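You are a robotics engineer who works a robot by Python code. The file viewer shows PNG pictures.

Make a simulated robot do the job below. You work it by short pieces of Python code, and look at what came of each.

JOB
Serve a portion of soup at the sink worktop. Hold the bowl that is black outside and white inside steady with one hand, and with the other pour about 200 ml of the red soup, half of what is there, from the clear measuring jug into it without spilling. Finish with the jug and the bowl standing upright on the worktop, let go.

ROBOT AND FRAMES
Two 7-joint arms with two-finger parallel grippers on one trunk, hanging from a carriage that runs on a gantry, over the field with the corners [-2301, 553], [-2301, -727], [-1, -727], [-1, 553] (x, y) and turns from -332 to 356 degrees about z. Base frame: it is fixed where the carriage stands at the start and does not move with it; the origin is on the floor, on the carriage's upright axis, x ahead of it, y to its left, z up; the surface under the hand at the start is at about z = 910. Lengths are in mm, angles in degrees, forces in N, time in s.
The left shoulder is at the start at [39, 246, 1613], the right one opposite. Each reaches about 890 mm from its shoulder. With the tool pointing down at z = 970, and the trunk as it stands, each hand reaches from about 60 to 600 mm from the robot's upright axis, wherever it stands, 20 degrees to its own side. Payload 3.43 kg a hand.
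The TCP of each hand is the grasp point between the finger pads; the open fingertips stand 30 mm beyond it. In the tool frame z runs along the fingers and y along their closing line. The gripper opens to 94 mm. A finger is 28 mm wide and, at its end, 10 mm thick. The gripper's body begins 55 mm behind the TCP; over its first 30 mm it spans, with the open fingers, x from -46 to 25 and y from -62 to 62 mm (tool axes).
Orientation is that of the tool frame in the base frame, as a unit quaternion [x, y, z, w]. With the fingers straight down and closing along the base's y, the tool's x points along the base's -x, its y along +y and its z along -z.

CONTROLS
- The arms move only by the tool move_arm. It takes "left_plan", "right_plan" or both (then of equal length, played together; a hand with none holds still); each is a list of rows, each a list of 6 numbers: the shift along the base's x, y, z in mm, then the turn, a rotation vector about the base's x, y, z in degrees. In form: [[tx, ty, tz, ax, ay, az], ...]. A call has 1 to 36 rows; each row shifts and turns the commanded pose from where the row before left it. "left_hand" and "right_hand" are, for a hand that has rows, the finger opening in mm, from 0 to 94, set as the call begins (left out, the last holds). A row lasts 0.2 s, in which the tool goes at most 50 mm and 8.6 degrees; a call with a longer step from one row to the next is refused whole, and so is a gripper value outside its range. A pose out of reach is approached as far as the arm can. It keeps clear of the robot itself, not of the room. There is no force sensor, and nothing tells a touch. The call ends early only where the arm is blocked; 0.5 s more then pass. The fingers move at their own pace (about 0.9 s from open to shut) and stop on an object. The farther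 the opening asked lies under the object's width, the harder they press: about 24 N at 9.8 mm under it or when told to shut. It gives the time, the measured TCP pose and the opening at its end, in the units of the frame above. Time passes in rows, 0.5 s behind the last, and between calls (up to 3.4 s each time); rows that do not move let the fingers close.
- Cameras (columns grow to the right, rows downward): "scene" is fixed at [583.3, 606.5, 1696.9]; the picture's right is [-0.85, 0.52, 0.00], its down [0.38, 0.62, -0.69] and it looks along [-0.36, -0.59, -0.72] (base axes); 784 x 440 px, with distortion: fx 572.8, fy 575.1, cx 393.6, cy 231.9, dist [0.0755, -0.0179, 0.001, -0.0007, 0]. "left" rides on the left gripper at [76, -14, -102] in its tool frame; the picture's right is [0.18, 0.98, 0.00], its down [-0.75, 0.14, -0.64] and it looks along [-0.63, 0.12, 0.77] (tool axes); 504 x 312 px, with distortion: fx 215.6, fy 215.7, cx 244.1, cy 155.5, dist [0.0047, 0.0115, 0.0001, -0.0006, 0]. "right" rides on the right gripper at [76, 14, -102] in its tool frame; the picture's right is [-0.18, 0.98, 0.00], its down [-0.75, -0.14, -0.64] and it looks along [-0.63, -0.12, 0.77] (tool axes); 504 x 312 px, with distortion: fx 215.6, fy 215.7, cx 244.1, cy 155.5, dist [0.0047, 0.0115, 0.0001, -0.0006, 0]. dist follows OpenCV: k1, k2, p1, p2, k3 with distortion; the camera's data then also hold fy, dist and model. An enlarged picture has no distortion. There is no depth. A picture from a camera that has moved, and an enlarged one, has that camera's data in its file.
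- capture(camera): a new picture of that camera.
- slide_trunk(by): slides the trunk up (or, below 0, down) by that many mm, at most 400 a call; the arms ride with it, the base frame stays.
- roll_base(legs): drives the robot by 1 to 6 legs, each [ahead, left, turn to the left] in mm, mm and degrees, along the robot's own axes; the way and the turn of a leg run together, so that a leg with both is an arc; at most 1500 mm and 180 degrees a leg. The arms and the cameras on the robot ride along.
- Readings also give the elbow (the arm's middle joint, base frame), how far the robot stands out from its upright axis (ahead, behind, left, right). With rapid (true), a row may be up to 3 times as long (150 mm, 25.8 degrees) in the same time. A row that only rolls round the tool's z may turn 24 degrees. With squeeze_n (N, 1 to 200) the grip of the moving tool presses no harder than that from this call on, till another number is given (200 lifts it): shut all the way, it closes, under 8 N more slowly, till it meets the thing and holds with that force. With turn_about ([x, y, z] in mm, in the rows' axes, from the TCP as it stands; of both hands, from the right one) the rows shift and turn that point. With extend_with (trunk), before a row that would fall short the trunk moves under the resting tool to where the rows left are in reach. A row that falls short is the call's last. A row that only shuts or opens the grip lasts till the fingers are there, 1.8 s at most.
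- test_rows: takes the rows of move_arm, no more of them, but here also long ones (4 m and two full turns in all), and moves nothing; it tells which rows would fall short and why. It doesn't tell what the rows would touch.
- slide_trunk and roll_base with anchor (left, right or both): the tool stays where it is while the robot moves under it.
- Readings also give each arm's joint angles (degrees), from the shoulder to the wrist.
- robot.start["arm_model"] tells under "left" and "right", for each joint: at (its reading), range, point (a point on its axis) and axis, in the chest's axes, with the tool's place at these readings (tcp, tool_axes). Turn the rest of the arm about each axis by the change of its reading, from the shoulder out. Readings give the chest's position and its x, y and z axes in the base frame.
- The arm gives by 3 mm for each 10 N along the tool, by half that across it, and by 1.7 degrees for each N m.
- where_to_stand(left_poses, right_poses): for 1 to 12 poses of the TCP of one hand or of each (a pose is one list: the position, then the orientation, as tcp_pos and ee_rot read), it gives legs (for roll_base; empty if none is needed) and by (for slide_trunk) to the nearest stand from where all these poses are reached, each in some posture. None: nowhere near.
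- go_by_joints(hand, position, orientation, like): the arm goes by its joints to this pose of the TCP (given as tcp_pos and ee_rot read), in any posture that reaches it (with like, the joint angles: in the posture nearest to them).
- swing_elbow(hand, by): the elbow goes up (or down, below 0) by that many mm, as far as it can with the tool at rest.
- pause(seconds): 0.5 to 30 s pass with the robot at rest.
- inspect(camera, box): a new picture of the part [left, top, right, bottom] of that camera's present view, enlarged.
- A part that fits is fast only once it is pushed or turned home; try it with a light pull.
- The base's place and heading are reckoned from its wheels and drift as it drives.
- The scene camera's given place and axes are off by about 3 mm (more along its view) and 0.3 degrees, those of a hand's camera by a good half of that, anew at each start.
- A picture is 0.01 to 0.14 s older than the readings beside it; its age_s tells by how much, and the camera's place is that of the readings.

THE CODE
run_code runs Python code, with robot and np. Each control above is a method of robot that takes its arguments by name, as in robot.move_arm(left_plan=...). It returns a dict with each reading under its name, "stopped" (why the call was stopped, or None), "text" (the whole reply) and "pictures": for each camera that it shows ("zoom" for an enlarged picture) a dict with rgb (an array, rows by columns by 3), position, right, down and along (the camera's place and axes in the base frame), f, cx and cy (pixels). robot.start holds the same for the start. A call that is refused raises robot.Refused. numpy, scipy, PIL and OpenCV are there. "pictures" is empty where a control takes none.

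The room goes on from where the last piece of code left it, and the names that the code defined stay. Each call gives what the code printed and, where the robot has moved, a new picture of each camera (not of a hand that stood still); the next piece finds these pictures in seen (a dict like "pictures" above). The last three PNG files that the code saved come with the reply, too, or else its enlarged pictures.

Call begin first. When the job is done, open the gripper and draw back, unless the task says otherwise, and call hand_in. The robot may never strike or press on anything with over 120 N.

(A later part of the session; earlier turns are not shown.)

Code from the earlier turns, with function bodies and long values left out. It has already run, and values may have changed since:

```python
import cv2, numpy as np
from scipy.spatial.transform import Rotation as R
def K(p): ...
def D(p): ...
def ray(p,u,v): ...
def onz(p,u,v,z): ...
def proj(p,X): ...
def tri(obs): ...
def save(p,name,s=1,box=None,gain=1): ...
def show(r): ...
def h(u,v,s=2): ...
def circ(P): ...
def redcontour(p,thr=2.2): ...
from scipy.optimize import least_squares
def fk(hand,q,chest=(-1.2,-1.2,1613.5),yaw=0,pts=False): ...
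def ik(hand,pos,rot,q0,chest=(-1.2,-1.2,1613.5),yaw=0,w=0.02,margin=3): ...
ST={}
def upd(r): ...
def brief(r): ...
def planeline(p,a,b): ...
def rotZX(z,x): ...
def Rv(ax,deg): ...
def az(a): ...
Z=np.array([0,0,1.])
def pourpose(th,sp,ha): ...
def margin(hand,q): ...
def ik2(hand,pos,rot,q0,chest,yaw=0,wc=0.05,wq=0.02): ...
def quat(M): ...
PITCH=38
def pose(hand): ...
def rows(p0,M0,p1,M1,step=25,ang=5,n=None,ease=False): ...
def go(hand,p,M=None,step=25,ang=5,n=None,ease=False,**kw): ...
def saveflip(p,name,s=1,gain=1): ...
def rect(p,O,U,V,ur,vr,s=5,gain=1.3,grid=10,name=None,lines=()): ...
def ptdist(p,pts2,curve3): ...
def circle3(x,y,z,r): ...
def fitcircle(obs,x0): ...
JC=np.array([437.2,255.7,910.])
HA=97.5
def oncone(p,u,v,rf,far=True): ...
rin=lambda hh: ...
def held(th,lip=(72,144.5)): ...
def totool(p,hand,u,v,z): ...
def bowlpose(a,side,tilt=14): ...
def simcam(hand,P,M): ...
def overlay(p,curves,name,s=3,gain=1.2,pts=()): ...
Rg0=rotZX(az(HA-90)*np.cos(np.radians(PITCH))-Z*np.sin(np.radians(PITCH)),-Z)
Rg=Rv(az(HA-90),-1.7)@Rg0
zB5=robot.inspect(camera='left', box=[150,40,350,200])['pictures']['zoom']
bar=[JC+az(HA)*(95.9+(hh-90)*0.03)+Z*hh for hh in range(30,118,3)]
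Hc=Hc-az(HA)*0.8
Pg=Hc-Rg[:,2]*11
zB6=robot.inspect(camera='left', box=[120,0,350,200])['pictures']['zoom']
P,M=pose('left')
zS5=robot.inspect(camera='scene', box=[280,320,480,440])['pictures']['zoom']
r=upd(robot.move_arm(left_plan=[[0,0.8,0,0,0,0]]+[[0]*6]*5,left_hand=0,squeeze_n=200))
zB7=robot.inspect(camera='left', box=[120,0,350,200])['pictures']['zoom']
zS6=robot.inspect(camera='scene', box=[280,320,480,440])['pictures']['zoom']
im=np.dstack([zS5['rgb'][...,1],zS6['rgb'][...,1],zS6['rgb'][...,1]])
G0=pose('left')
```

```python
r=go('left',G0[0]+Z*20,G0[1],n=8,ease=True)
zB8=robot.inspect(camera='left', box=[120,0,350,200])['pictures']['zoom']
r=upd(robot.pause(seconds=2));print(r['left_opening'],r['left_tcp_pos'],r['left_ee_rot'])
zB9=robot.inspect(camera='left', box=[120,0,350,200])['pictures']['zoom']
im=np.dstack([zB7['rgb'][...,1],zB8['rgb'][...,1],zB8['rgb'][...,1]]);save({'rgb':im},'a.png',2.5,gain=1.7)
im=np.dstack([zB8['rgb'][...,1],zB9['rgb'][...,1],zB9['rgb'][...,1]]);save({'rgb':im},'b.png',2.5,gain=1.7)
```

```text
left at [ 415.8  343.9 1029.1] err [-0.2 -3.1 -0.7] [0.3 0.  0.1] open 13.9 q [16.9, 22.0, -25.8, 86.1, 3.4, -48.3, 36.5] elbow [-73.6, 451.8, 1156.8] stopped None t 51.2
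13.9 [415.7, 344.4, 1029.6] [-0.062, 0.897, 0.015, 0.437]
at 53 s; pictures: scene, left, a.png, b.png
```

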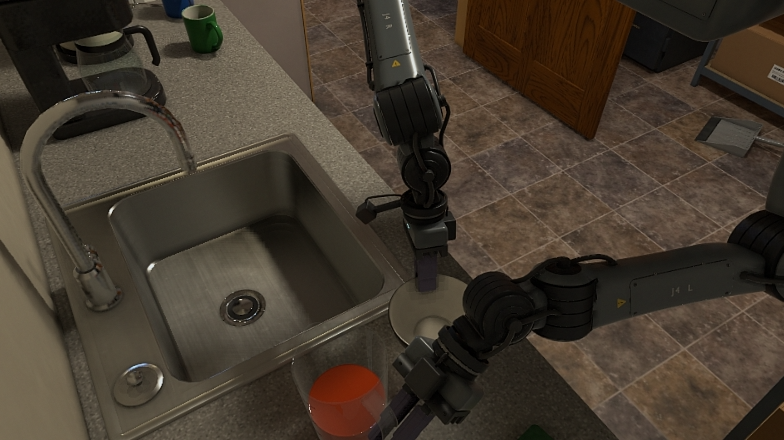

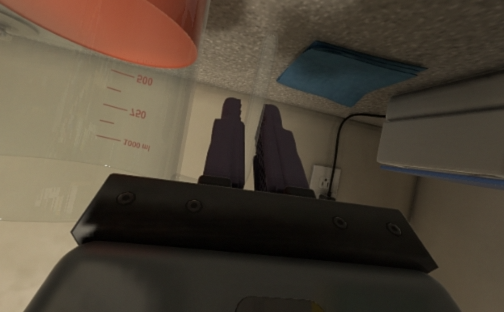

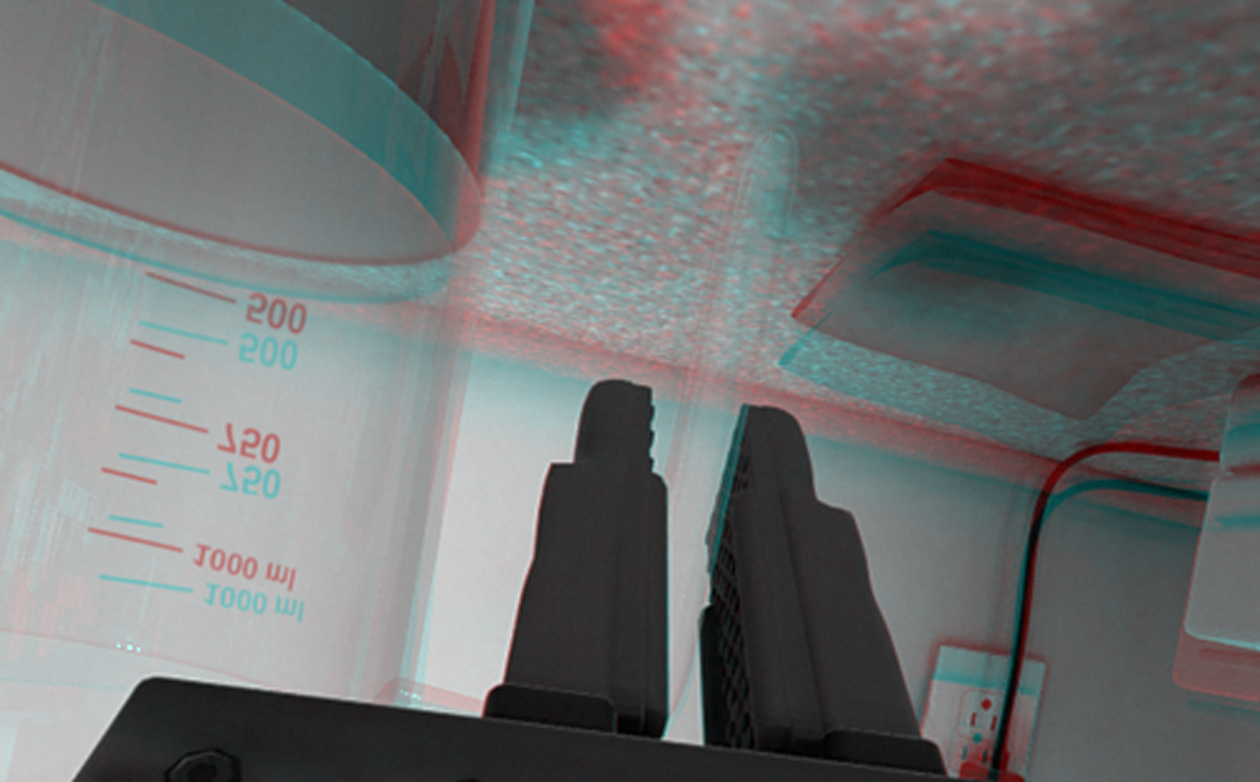

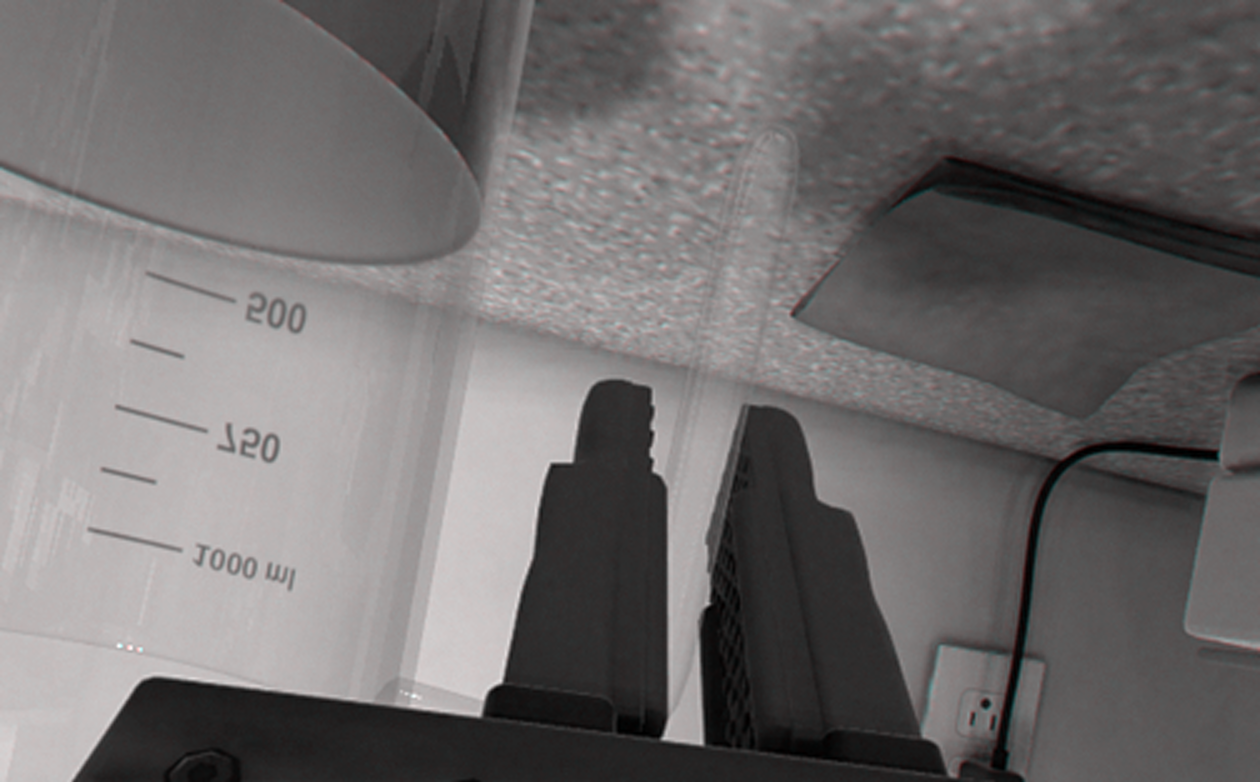

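```python
# jug frame: X to the spout, Z up, origin base centre
MJ0=np.c_[-az(HA),np.cross(Z,-az(HA)),Z]
m6=[(152,319),(239,339),(141,385),(192,397),(130,451),(220,468),(120,512),(173,522),(110,572),(203,586),(312,608)]
MK=np.array([MJ0.T@oncone(zB6,*h(u,v,2.5),lambda hh:rin(hh)+2) for u,v in m6])
d=ray(zB6,*h(757,127,2.5));o=zB6['position']-JC;n=MJ0[:,1];TIP=MJ0.T@(o-d*(o@n)/(d@n))
print(MK.round(1),TIP.round(1))
PIV=np.array([-95.9,0,93.])
def jugpose(p,model,px,hp,s=2.5):
    P,M=hp;Rn=M@G0[1].T@MJ0;Pn=P+M@G0[1].T@(JC+MJ0@PIV-az(HA)*1.5-G0[0])
    def mk(x):
        Rj=Rn@R.from_rotvec(np.radians(x[:3])).as_matrix();return Pn+Rn@x[3:]-Rj@PIV,Rj
    px=np.array([h(u,v,s) for u,v in px])
    def f(x):
        O,Rj=mk(x);return np.r_[(proj(p,O+model@Rj.T)-px).ravel(),x[3:]*[1,1,0.3],x[:3]*0.1]
    sol=least_squares(f,np.zeros(6));O,Rj=mk(sol.x)
    print('in hand rot',sol.x[:3].round(1),'shift',sol.x[3:].round(1),'rms',np.std(sol.fun[:-6]).round(2),'tilt',np.degrees(np.arccos(Rj[2,2])).round(1))
    return O,Rj
m9=[(147,272),(236,301),(131,341),(184,357),(116,406),(207,431),(102,468),(156,482),(88,529),(182,550),(292,578),(776,128)]
O,Rj=jugpose(zB9,np.vstack([MK,TIP]),m9,pose('left'))
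P,M=pose('left');JinH=(M.T@(O-P),M.T@Rj)
BC=np.array([251,201.8,910.])
LIP=np.array([73,0,144.5]);PA=42
hs=np.arange(0,145,4.);aa=np.radians(np.arange(0,360,5.))
SURF=np.array([[(rin(x)+2.2+(3*x/144+11*max(0,(x-124)/20.5))*max(0,1-abs((a+np.pi)%(2*np.pi)-np.pi)/0.6))*np.array([np.cos(a),np.sin(a),0])+[0,0,x] for a in aa] for x in hs]).reshape(-1,3)
def jugat(th,d,z,pa=PA):
    Rj=np.c_[-az(pa),np.cross(Z,-az(pa)),Z]@Rv([0,1,0],th)
    return BC+az(pa)*d+Z*(z-910)-Rj@LIP,Rj
def handfor(O,Rj):
    M=Rj@JinH[1].T;return O-M@JinH[0],M
def clear(O,Rj):
    X=O+SURF@Rj.T;rr=np.hypot(*(X-BC)[:,:2].T)
    Pr,Mr=pose('right');Y=(X-Pr)@Mr
    box=lambda lo,hi:np.min(np.linalg.norm(np.maximum(0,np.maximum(np.array(lo)-Y,Y-np.array(hi))),axis=1))
    return dict(rim=np.min(np.hypot(rr-73,X[:,2]-976))-2,top=X[:,2].min()-910,rhand=min(box([-46,-52,-140],[25,52,-55]),box([-15,-22,-55],[15,22,30])),rcam=box([25,-15,-130],[100,40,-80]))
PATH=[(0,75,1095),(15,60,1075),(30,38,1050),(42,22,1028),(50,16,1017),(56,16,1014),(64,16,1012),(70,16,1012)]
q=np.array(ST['left_joint angles'])
for w in PATH:
    O_,R_=jugat(*w);P_,M_=handfor(O_,R_);q,e=ik2('left',P_,M_,q,ST['chest position'])
    print(w,P_.round(),{k:round(v) for k,v in clear(O_,R_).items()},'cam',(P_+M_@[76,-14,-102]).round(),q.round(),round(e,1))
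```

```text
[[ 16.8  51.5  67.7]
 [  0.3  54.2  67.6]
 [ 17.2  52.4  81.4]
 [  7.8  54.6  81.6]
 [ 17.6  53.3  95.4]
 [  0.5  56.1  95.3]
 [ 18.   54.1 108.4]
 [  8.2  56.4 108.6]
 [ 18.3  54.9 121.4]
 [  0.5  57.9 121.3]
 [-24.4  52.5 121.4]] [-94.7  -0.   27.8]
in hand rot [-1.2  4.4 -1.3] shift [-2.1 -1.  -1.7] rms 0.32 tilt 4.6
(0, 75, 1095) [ 425.  369. 1052.] {'rim': 21, 'top': 40, 'rhand': 111, 'rcam': 147} cam [ 328.  453. 1054.] [ 44.  39. -43.  59. -50.   9.  40.] 0.0
(15, 60, 1075) [ 418.  363. 1077.] {'rim': 30, 'top': 31, 'rhand': 92, 'rcam': 131} cam [ 321.  447. 1075.] [ 38.  45. -42.  76. -40.  -2.  37.] 0.0
(30, 38, 1050) [ 397.  344. 1096.] {'rim': 22, 'top': 27, 'rhand': 69, 'rcam': 112} cam [ 301.  429. 1090.] [ 31.  49. -42.  91. -28. -14.  30.] 0.0
(42, 22, 1028) [ 375.  324. 1107.] {'rim': 12, 'top': 26, 'rhand': 58, 'rcam': 101} cam [ 280.  410. 1099.] [ 27.  51. -45. 101. -15. -23.  19.] 0.0
(50, 16, 1017) [ 361.  312. 1117.] {'rim': 9, 'top': 32, 'rhand': 55, 'rcam': 96} cam [ 268.  399. 1106.] [ 24.  52. -47. 106.  -5. -28.   9.] 0.0
(56, 16, 1014) [ 353.  305. 1128.] {'rim': 14, 'top': 43, 'rhand': 54, 'rcam': 93} cam [ 260.  392. 1116.] [ 23.  52. -49. 109.   2. -31.   1.] 0.0
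(64, 16, 1012) [ 340.  293. 1143.] {'rim': 22, 'top': 60, 'rhand': 52, 'rcam': 88} cam [ 249.  382. 1130.] [ 22.  52. -52. 112.  13. -33. -12.] 0.0
(70, 16, 1012) [ 330.  284. 1153.] {'rim': 28, 'top': 74, 'rhand': 49, 'rcam': 84} cam [ 239.  373. 1140.] [ 21.  51. -55. 115.  21. -34. -22.] 0.0
at 53 s; pictures: none, as the robot has not moved
```

```python
from scipy.interpolate import PchipInterpolator
def torows(poses):
    out=[]
    for (p0,M0),(p1,M1) in zip(poses[:-1],poses[1:]):
        out.append(np.r_[p1-p0,np.degrees(R.from_matrix(M1@M0.T).as_rotvec())].round(4).tolist())
    return out
P1,M1=handfor(*jugat(0,85,1125));print(P1)
p0,M0=pose('left')
allr=rows(p0,M0,P1,M1,n=1)
prev=(P1,M1)
for w in PATH[1:]:
    nx=handfor(*jugat(*w));allr+=torows([prev,nx]);prev=nx
print(robot.test_rows(left_plan=allr)['text'])
r=go('left',p0+Z*45,M0,n=9,ease=True)
r=go('left',P1,M1,n=22,ease=True)
print(r['right_tcp_pos'],r['right_opening'])
zB10=robot.inspect(camera='left', box=[120,0,350,200])['pictures']['zoom']
im=np.dstack([zB9['rgb'][...,1],zB10['rgb'][...,1],zB10['rgb'][...,1]]);save({'rgb':im},'a.png',2,gain=1.7)
```

```text
[ 432.16947068  375.92711481 1082.03969364]
every row is in reach
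left at [ 414.6  346.  1073.7] err [-1.1  1.6 -0.9] [0.  0.2 0.1] open 11.3 q [17.3, 22.2, -22.3, 92.2, -0.4, -54.8, 36.8] elbow [-69.3, 452.7, 1156.4] stopped None t 55.5
left at [ 433.6  376.3 1083.1] err [1.4 0.4 1.1] [-0.6 -0.2 -0.1] open 11.5 q [40.2, 28.9, -10.6, 52.6, -68.7, -11.1, 23.5] elbow [20.4, 492.8, 1245.9] stopped None t 60.1
[226.6, 131.1, 987.0] 11.6
at 60 s; pictures: scene, left, a.png
```

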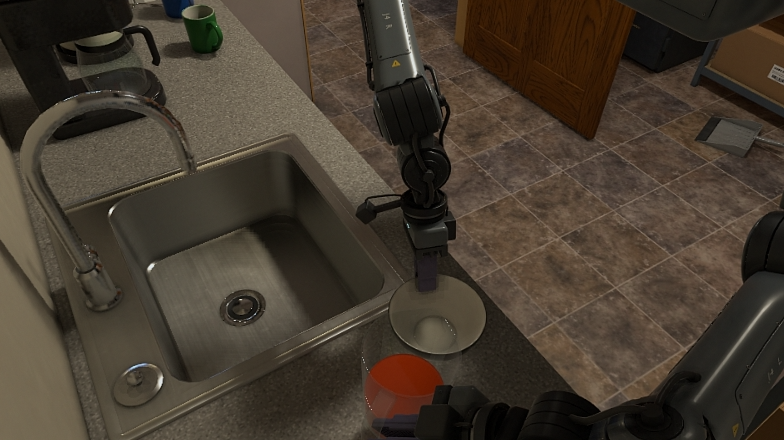

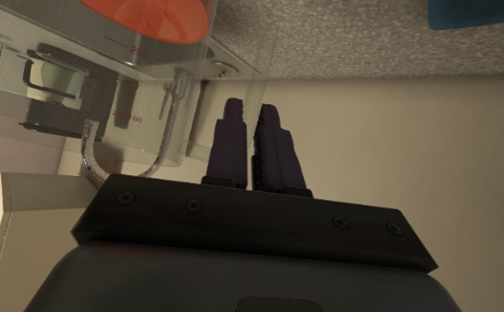

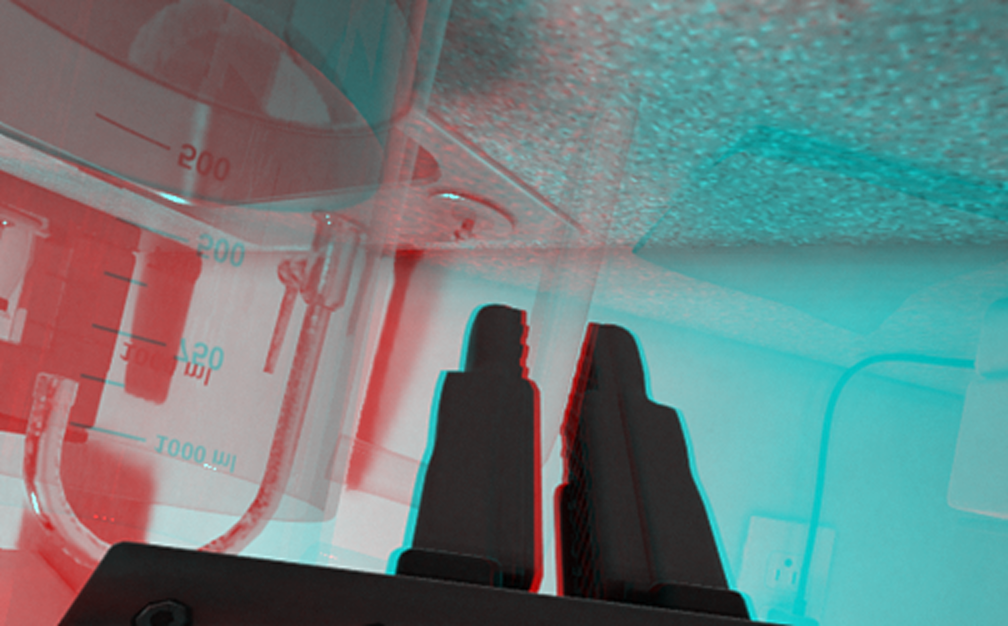

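```python
B10=robot.capture(camera='left')['pictures']['left']
save(zB10,'a.png',2.5,gain=1.8)
r=upd(robot.pause(seconds=2));print(r['left_opening'],r['left_tcp_pos'],r['left_ee_rot'])
zB11=robot.inspect(camera='left', box=[120,0,350,200])['pictures']['zoom']
im=np.dstack([zB10['rgb'][...,1],zB11['rgb'][...,1],zB11['rgb'][...,1]]);save({'rgb':im},'b.png',2,gain=1.7)
zS7=robot.inspect(camera='scene', box=[330,290,530,440])['pictures']['zoom'];save(zS7,'c.png',1.8,gain=2.2)
```

```text
11.5 [433.5, 376.3, 1083.0] [0.336, 0.826, -0.226, 0.391]
at 62 s; pictures: scene, a.png, b.png, c.png
```

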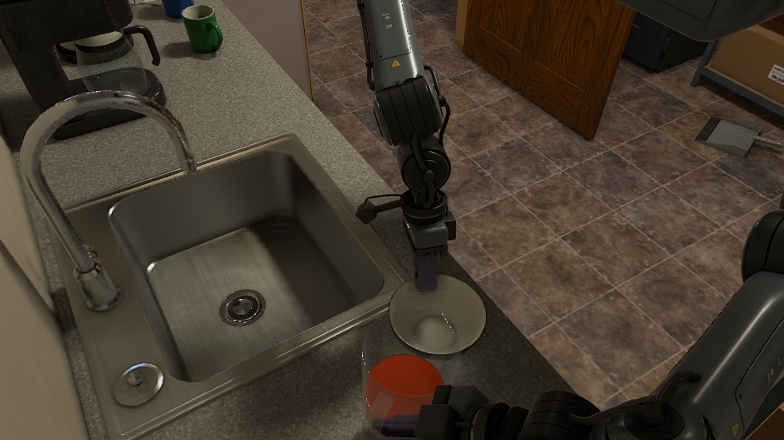

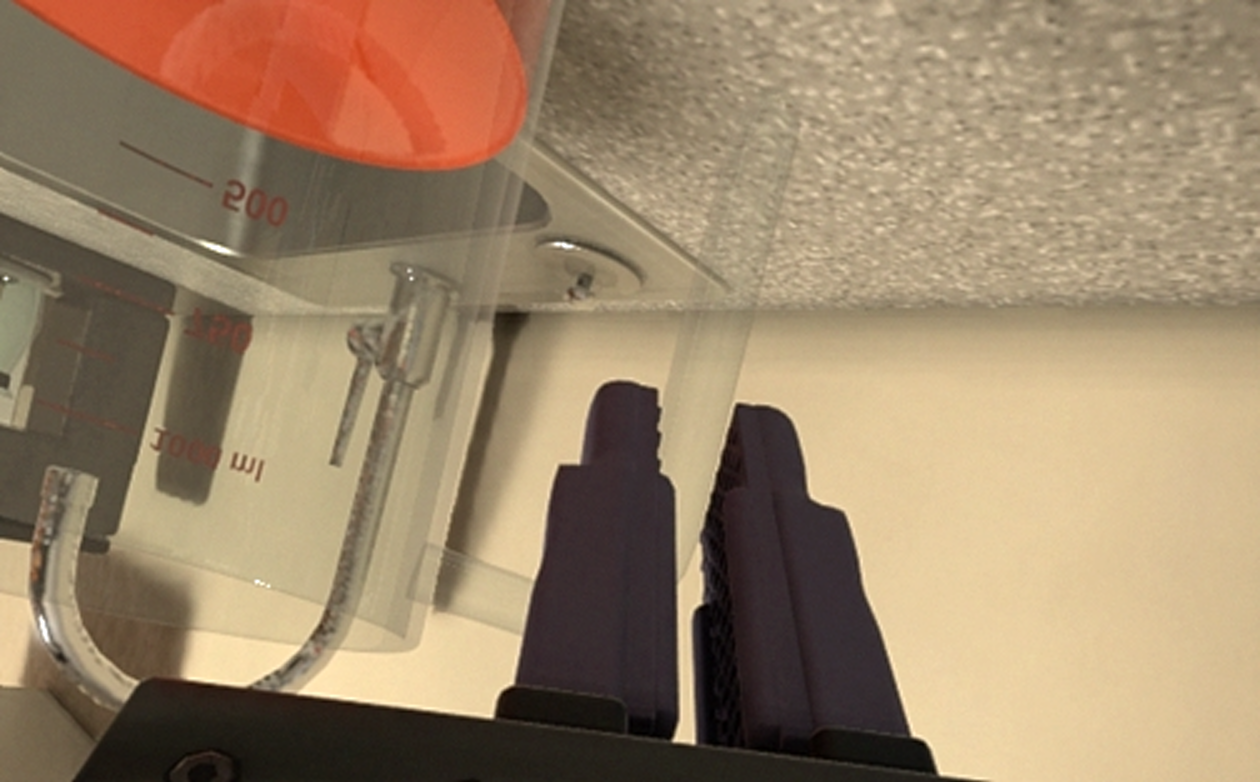

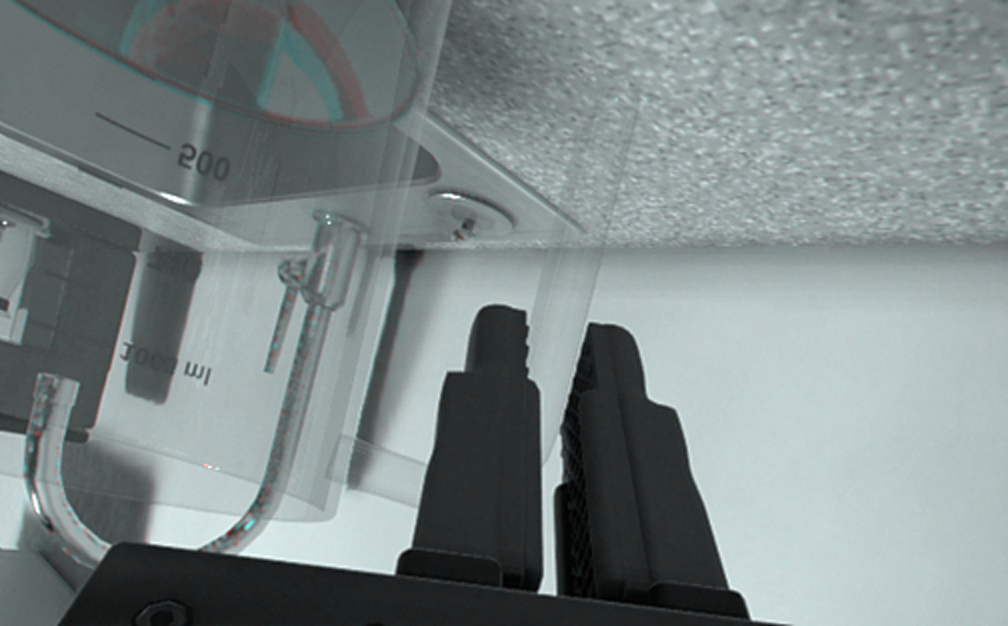

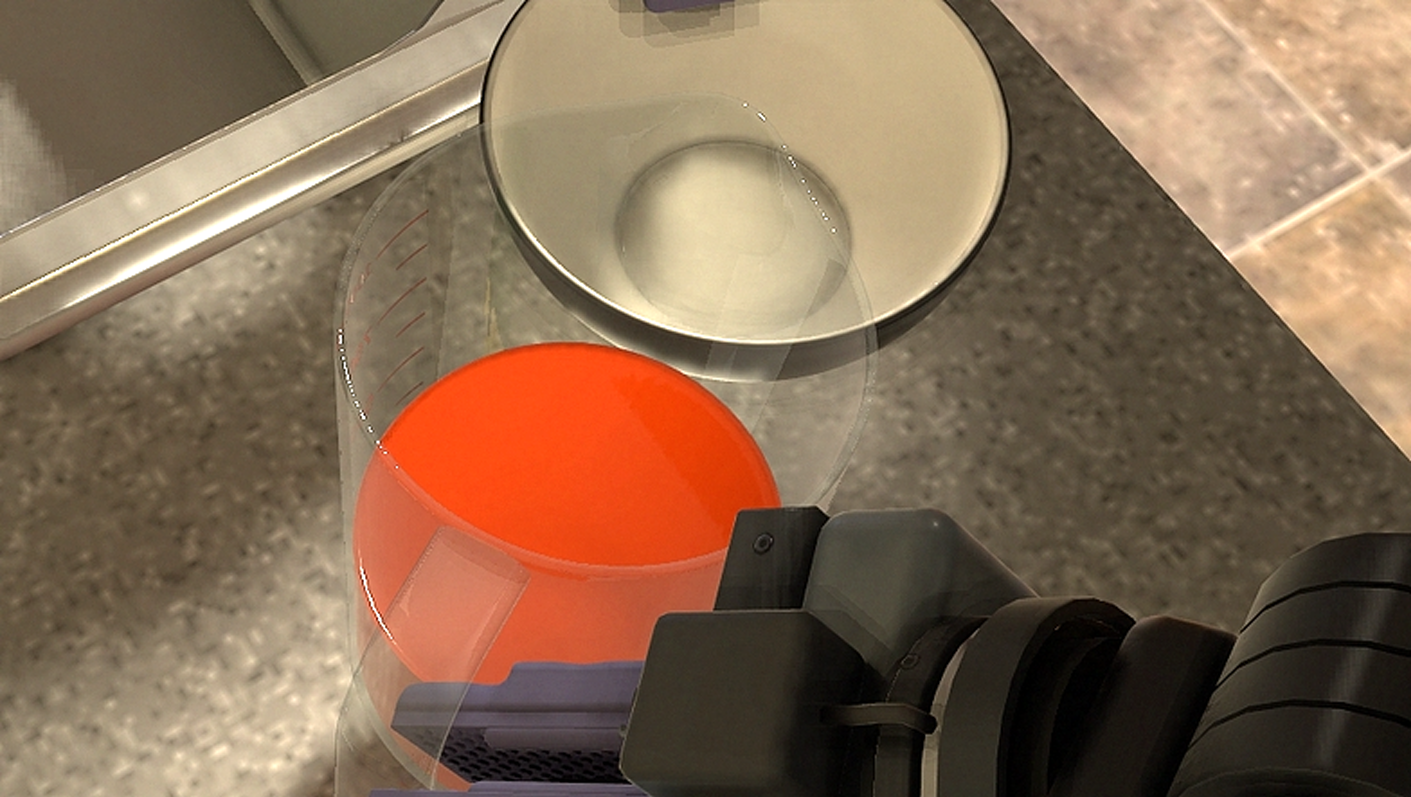

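```python
def jugpose(p,model,px,hp,s=2.5,wp=(0.3,0.1,0.02),extra=None):
    P,M=hp;Rn=M@G0[1].T@MJ0;Pn=P+M@G0[1].T@(JC+MJ0@PIV-az(HA)*1.5-G0[0])
    def mk(x):
        Rj=Rn@R.from_rotvec(np.radians(x[:3])).as_matrix();return Pn+Rn@x[3:]-Rj@PIV,Rj
    px=np.array([h(u,v,s) for u,v in px])
    def f(x):
        O,Rj=mk(x);e=extra(O,Rj) if extra else []
        return np.r_[(proj(p,O+model@Rj.T)-px).ravel(),e,x[3:]*wp,x[:3]*0.02]
    sol=least_squares(f,np.zeros(6));O,Rj=mk(sol.x)
    print('in hand rot',sol.x[:3].round(1),'shift',sol.x[3:].round(1),'rms',np.std(sol.fun[:-6]).round(2),'tilt',np.degrees(np.arccos(Rj[2,2])).round(1),'up',Rj[:,2].round(3),'lip',(O+Rj@LIP).round(1))
    return O,Rj
JUN=np.array([-56,0,132.8])
m10=[(120,143),(212,186),(98,210),(154,233),(79,278),(174,313),(57,341),(113,359),(37,403),(135,431),(261,469),(785,88),(424,572)]
O,Rj=jugpose(zB10,np.vstack([MK,TIP,JUN]),m10,pose('left'))
def jugcurves(O,Rj):
    top=SURF.reshape(len(hs),len(aa),3)[-1];bot=SURF.reshape(len(hs),len(aa),3)[0]
    hb=[[-(95.9+(x-90)*0.03),0,x] for x in range(30,118,3)]+[[-x,0,133] for x in range(58,84,3)]
    return [O+np.array(c)@Rj.T for c in (top,bot,hb,MK)]
overlay(zB10,jugcurves(O,Rj),'a.png',2.5,gain=1.8)
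overlay(zS7,jugcurves(O,Rj)+[circle3(BC[0],BC[1],977.6,74.6)],'b.png',1.8,gain=2.2)
```

```text
in hand rot [  1.8   6.1 -14.7] shift [ -2.3  20.8 -21.7] rms 0.92 tilt 4.5 up [-0.066  0.041  0.997] lip [ 304.1  275.5 1100.2]
at 62 s; pictures: a.png, b.png
```

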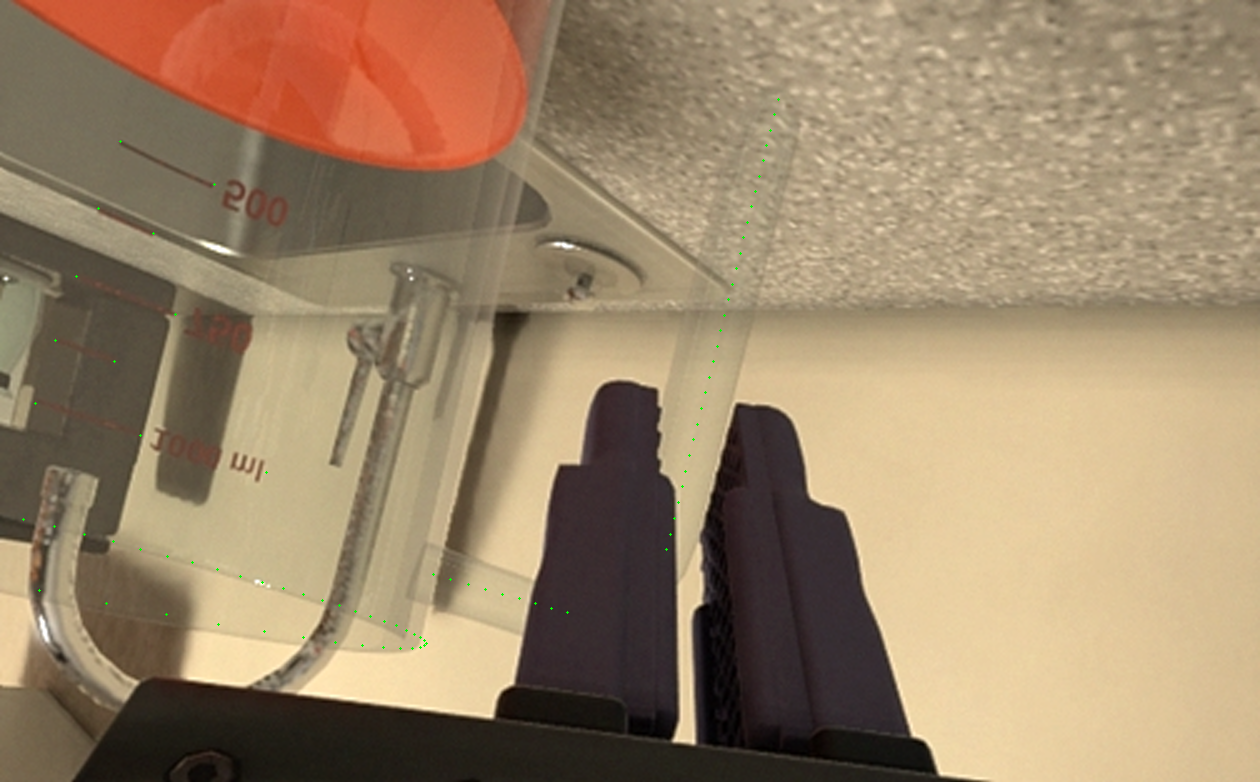

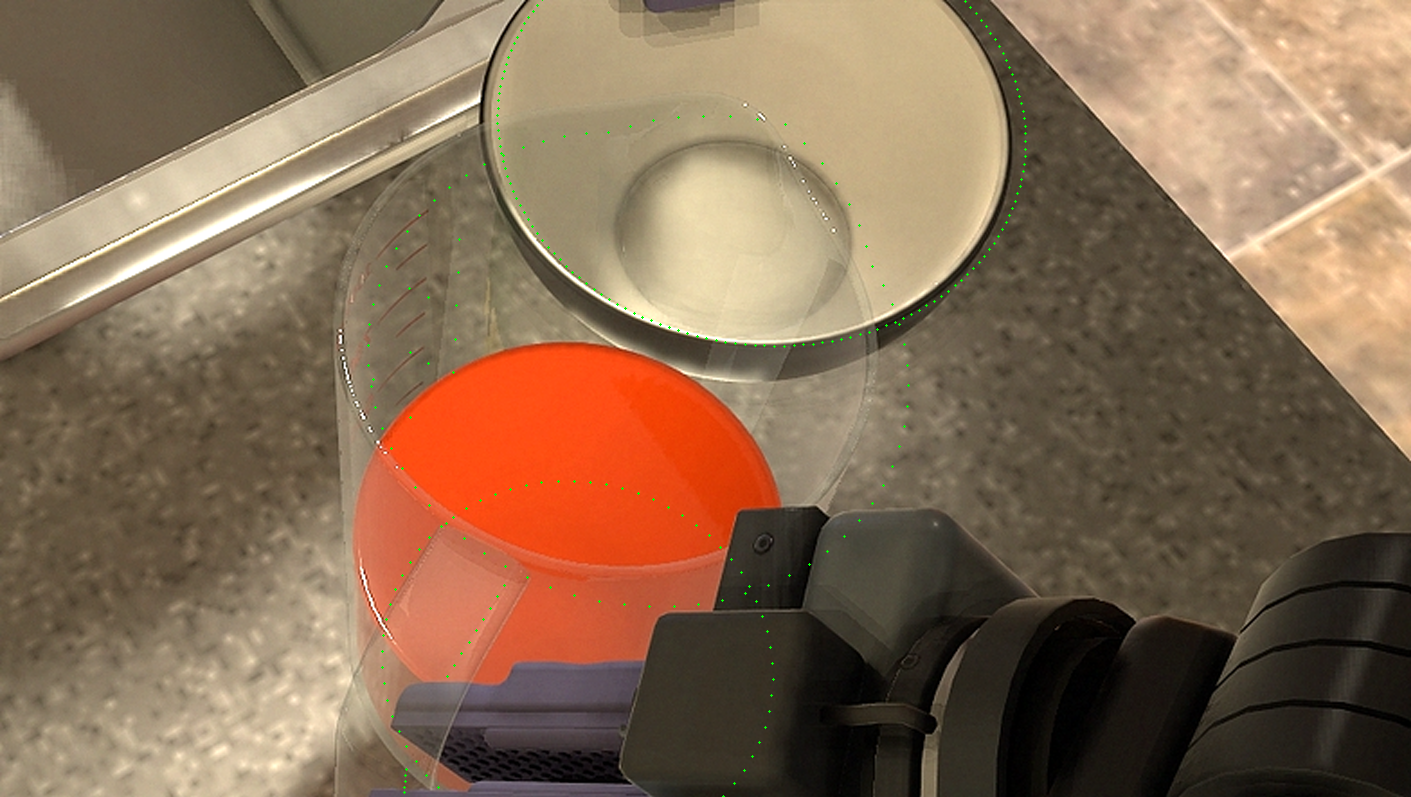

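```python
z=robot.inspect(camera='scene', box=[355,385,465,440])['pictures']['zoom'];save(z,'a.png',1.8,gain=2.8)
z2=robot.inspect(camera='left', box=[200,80,300,195])['pictures']['zoom'];save(z2,'b.png',2.5,gain=2.5)
P,M=pose('left')
for nm,X in dict(h60=[-95,0,60],h93=[-96,0,93],h115=[-96.6,0,115],corner=[-91,0,128],top=[-80,0,133],junction=[-57,0,133]).items():
    print(nm,((O+Rj@np.array(X)-P)@M).round(1))
X=O+SURF@Rj.T;print('lowest',X[X[:,2].argmin()].round(1),'centre',O.round(1),clear(O,Rj))
```

```text
h60 [28.7  8.  62.3]
h93 [ 3.7  4.6 41. ]
h115 [-13.    2.3  26.8]
corner [-21.3  -4.7  17.8]
top [-22.2 -16.   13.4]
junction [-16.2 -38.1  11. ]
lowest [335.1 330.4 955.1] centre [377.5 304.7 958.9] {'rim': np.float64(36.15717296991056), 'top': np.float64(45.05168136428085), 'rhand': np.float64(128.71104012691097), 'rcam': np.float64(164.15631763495503)}
at 62 s; pictures: a.png, b.png
```

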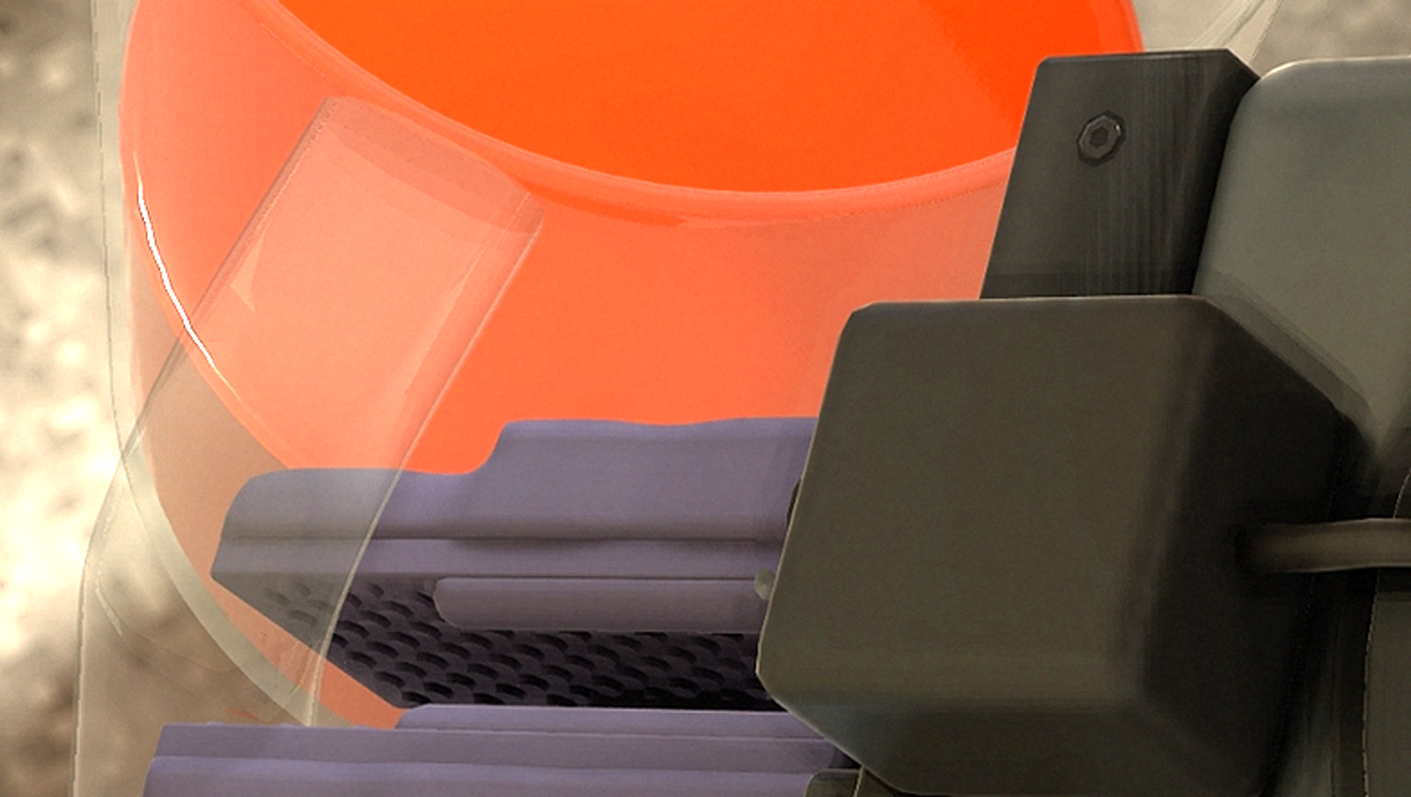

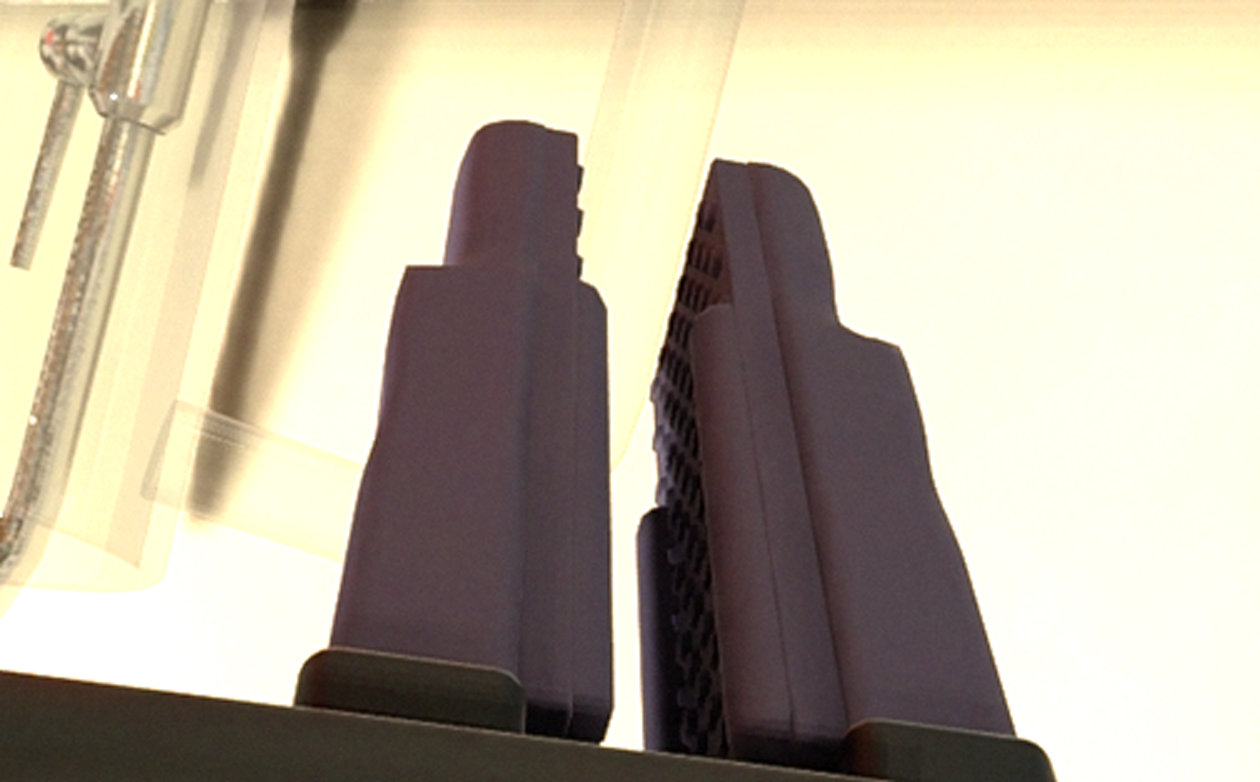

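```python
P,M=pose('left');JinH=(M.T@(O-P),M.T@Rj)
r=go('left',P-Z*44,M,n=34,ease=True)
zB12=robot.inspect(camera='left', box=[120,0,350,200])['pictures']['zoom']
im=np.dstack([zB11['rgb'][...,1],zB12['rgb'][...,1],zB12['rgb'][...,1]]);save({'rgb':im},'b.png',2,gain=1.7)
zS8=robot.inspect(camera='scene', box=[330,290,530,440])['pictures']['zoom'];save(zS8,'c.png',1.8,gain=2.2)
save(zB12,'a.png',2.5,gain=1.8)
```

```text
left at [ 434.6  376.9 1039.2] err [1.1 0.6 0.2] [0. 0. 0.] open 11.5 q [41.0, 27.5, -13.3, 43.9, -64.9, -7.4, 16.5] elbow [26.6, 485.7, 1242.4] stopped None t 69.6
at 70 s; pictures: scene, left, b.png, c.png, a.png
```

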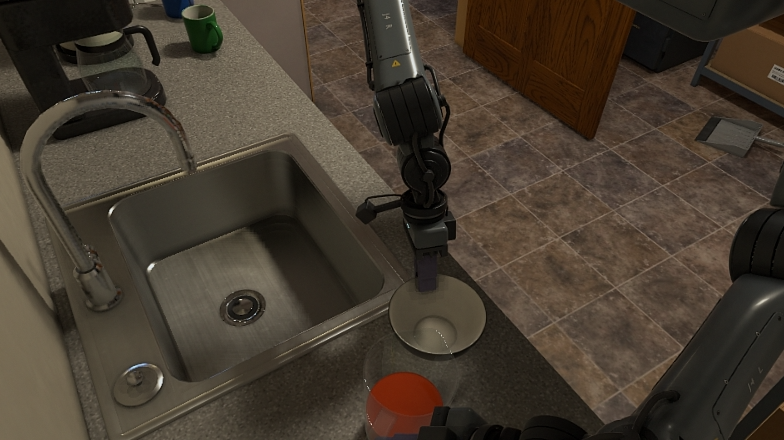

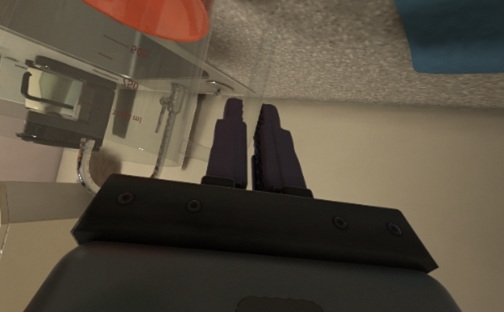

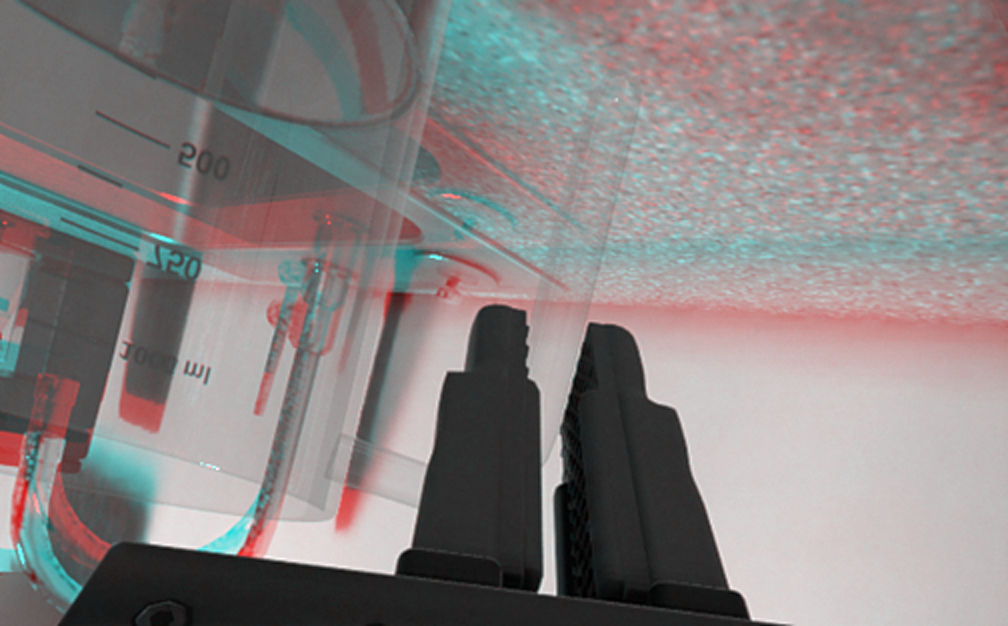

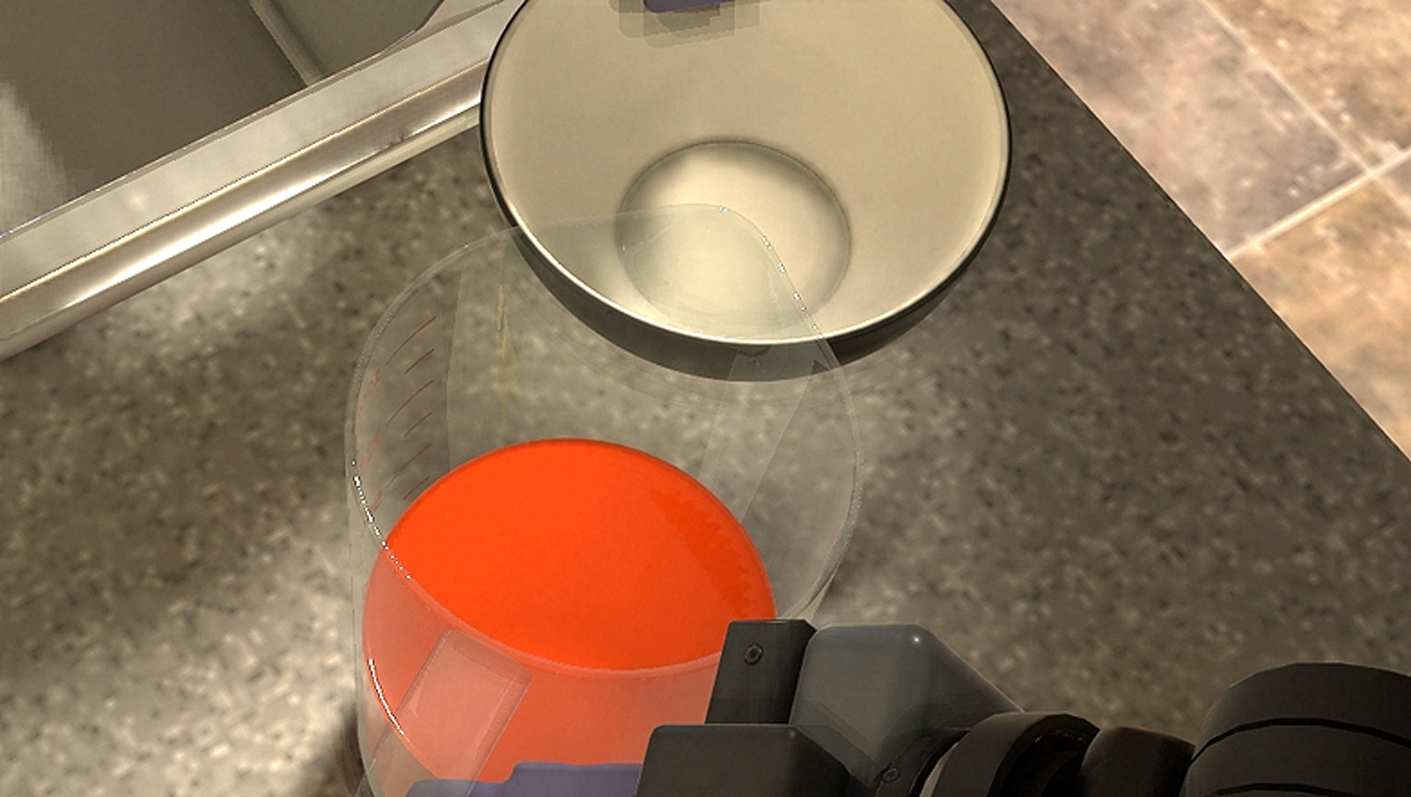

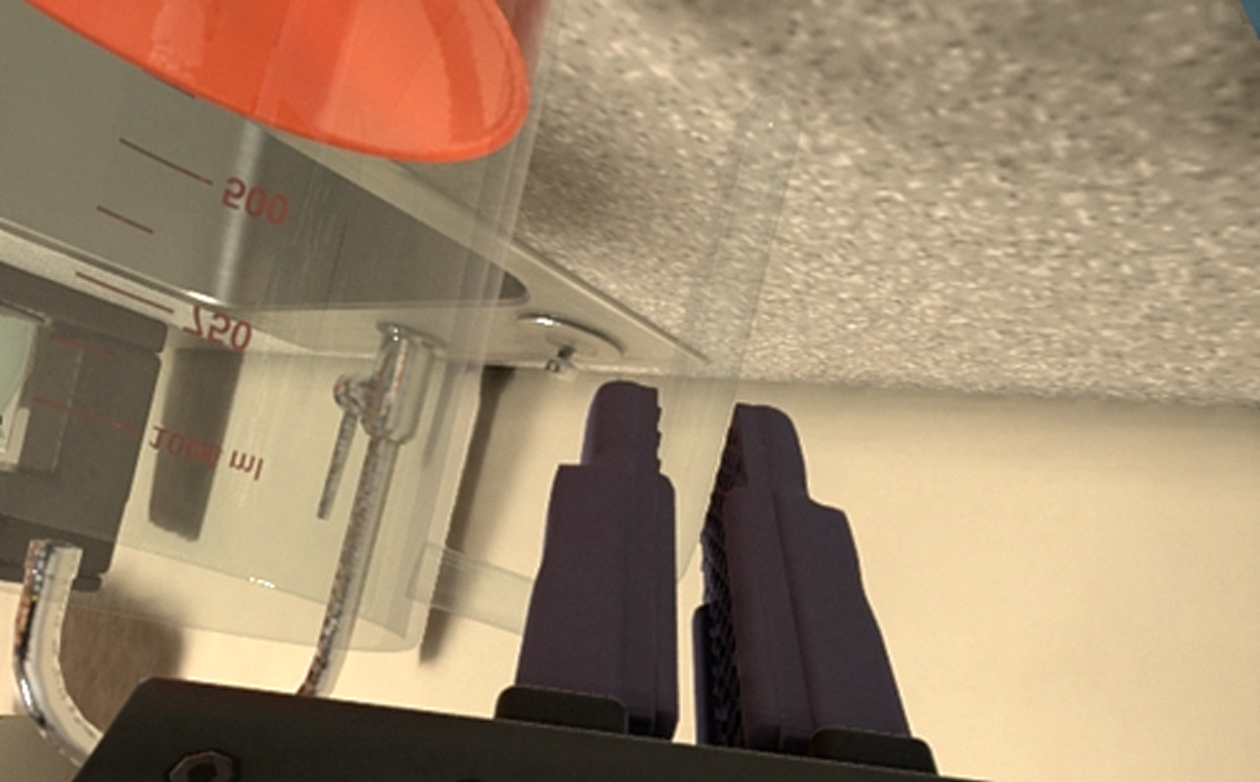

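```python
def cmp(a,b,name,s=2,gain=1.7):
    im=np.dstack([a['rgb'][...,1],b['rgb'][...,1],b['rgb'][...,1]]);save({'rgb':im},name,s,gain=gain)
def zl(): return robot.inspect(camera='left', box=[120,0,350,200])['pictures']['zoom']
r=upd(robot.move_arm(left_plan=[[0,0,-1,0,0,0]]*7));print(r['left_tcp_pos'],r['left_ee_rot'],r['left_opening'])
zB13=zl();cmp(zB12,zB13,'a.png')
```

```text
[432.7, 376.9, 1032.3] [0.336, 0.827, -0.228, 0.389] 11.2
at 71 s; pictures: scene, left, a.png
```

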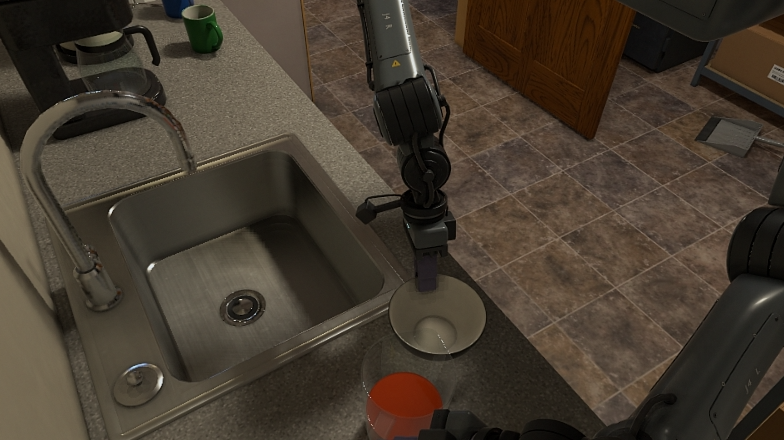

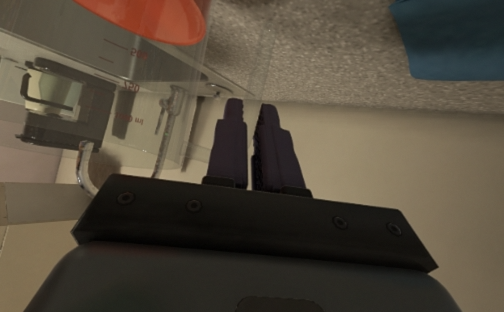

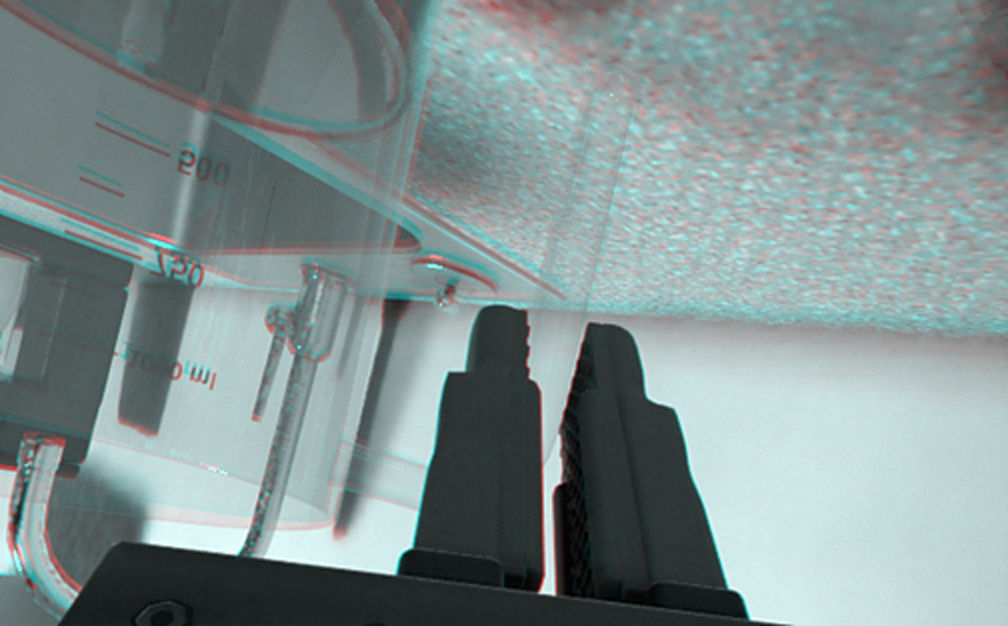

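```python
r=upd(robot.move_arm(left_plan=[[0,0,-0.7,0,0,0]]*3));print(r['left_tcp_pos'],r['left_ee_rot'],r['left_opening'])
zB14=zl();cmp(zB13,zB14,'a.png')
r=upd(robot.move_arm(left_plan=[[0]*6]*5,left_hand=26));print(r['left_tcp_pos'],r['left_ee_rot'],r['left_opening'])
r=upd(robot.pause(seconds=1.5))
zB15=zl();cmp(zB14,zB15,'b.png')
zS9=robot.inspect(camera='scene', box=[330,290,530,440])['pictures']['zoom'];save(zS9,'c.png',1.8,gain=2.2)
```

```text
[434.4, 376.6, 1031.1] [0.336, 0.827, -0.227, 0.39] 11.0
[433.2, 375.9, 1030.2] [0.337, 0.827, -0.225, 0.39] 25.7
at 75 s; pictures: scene, left, a.png, b.png, c.png
```

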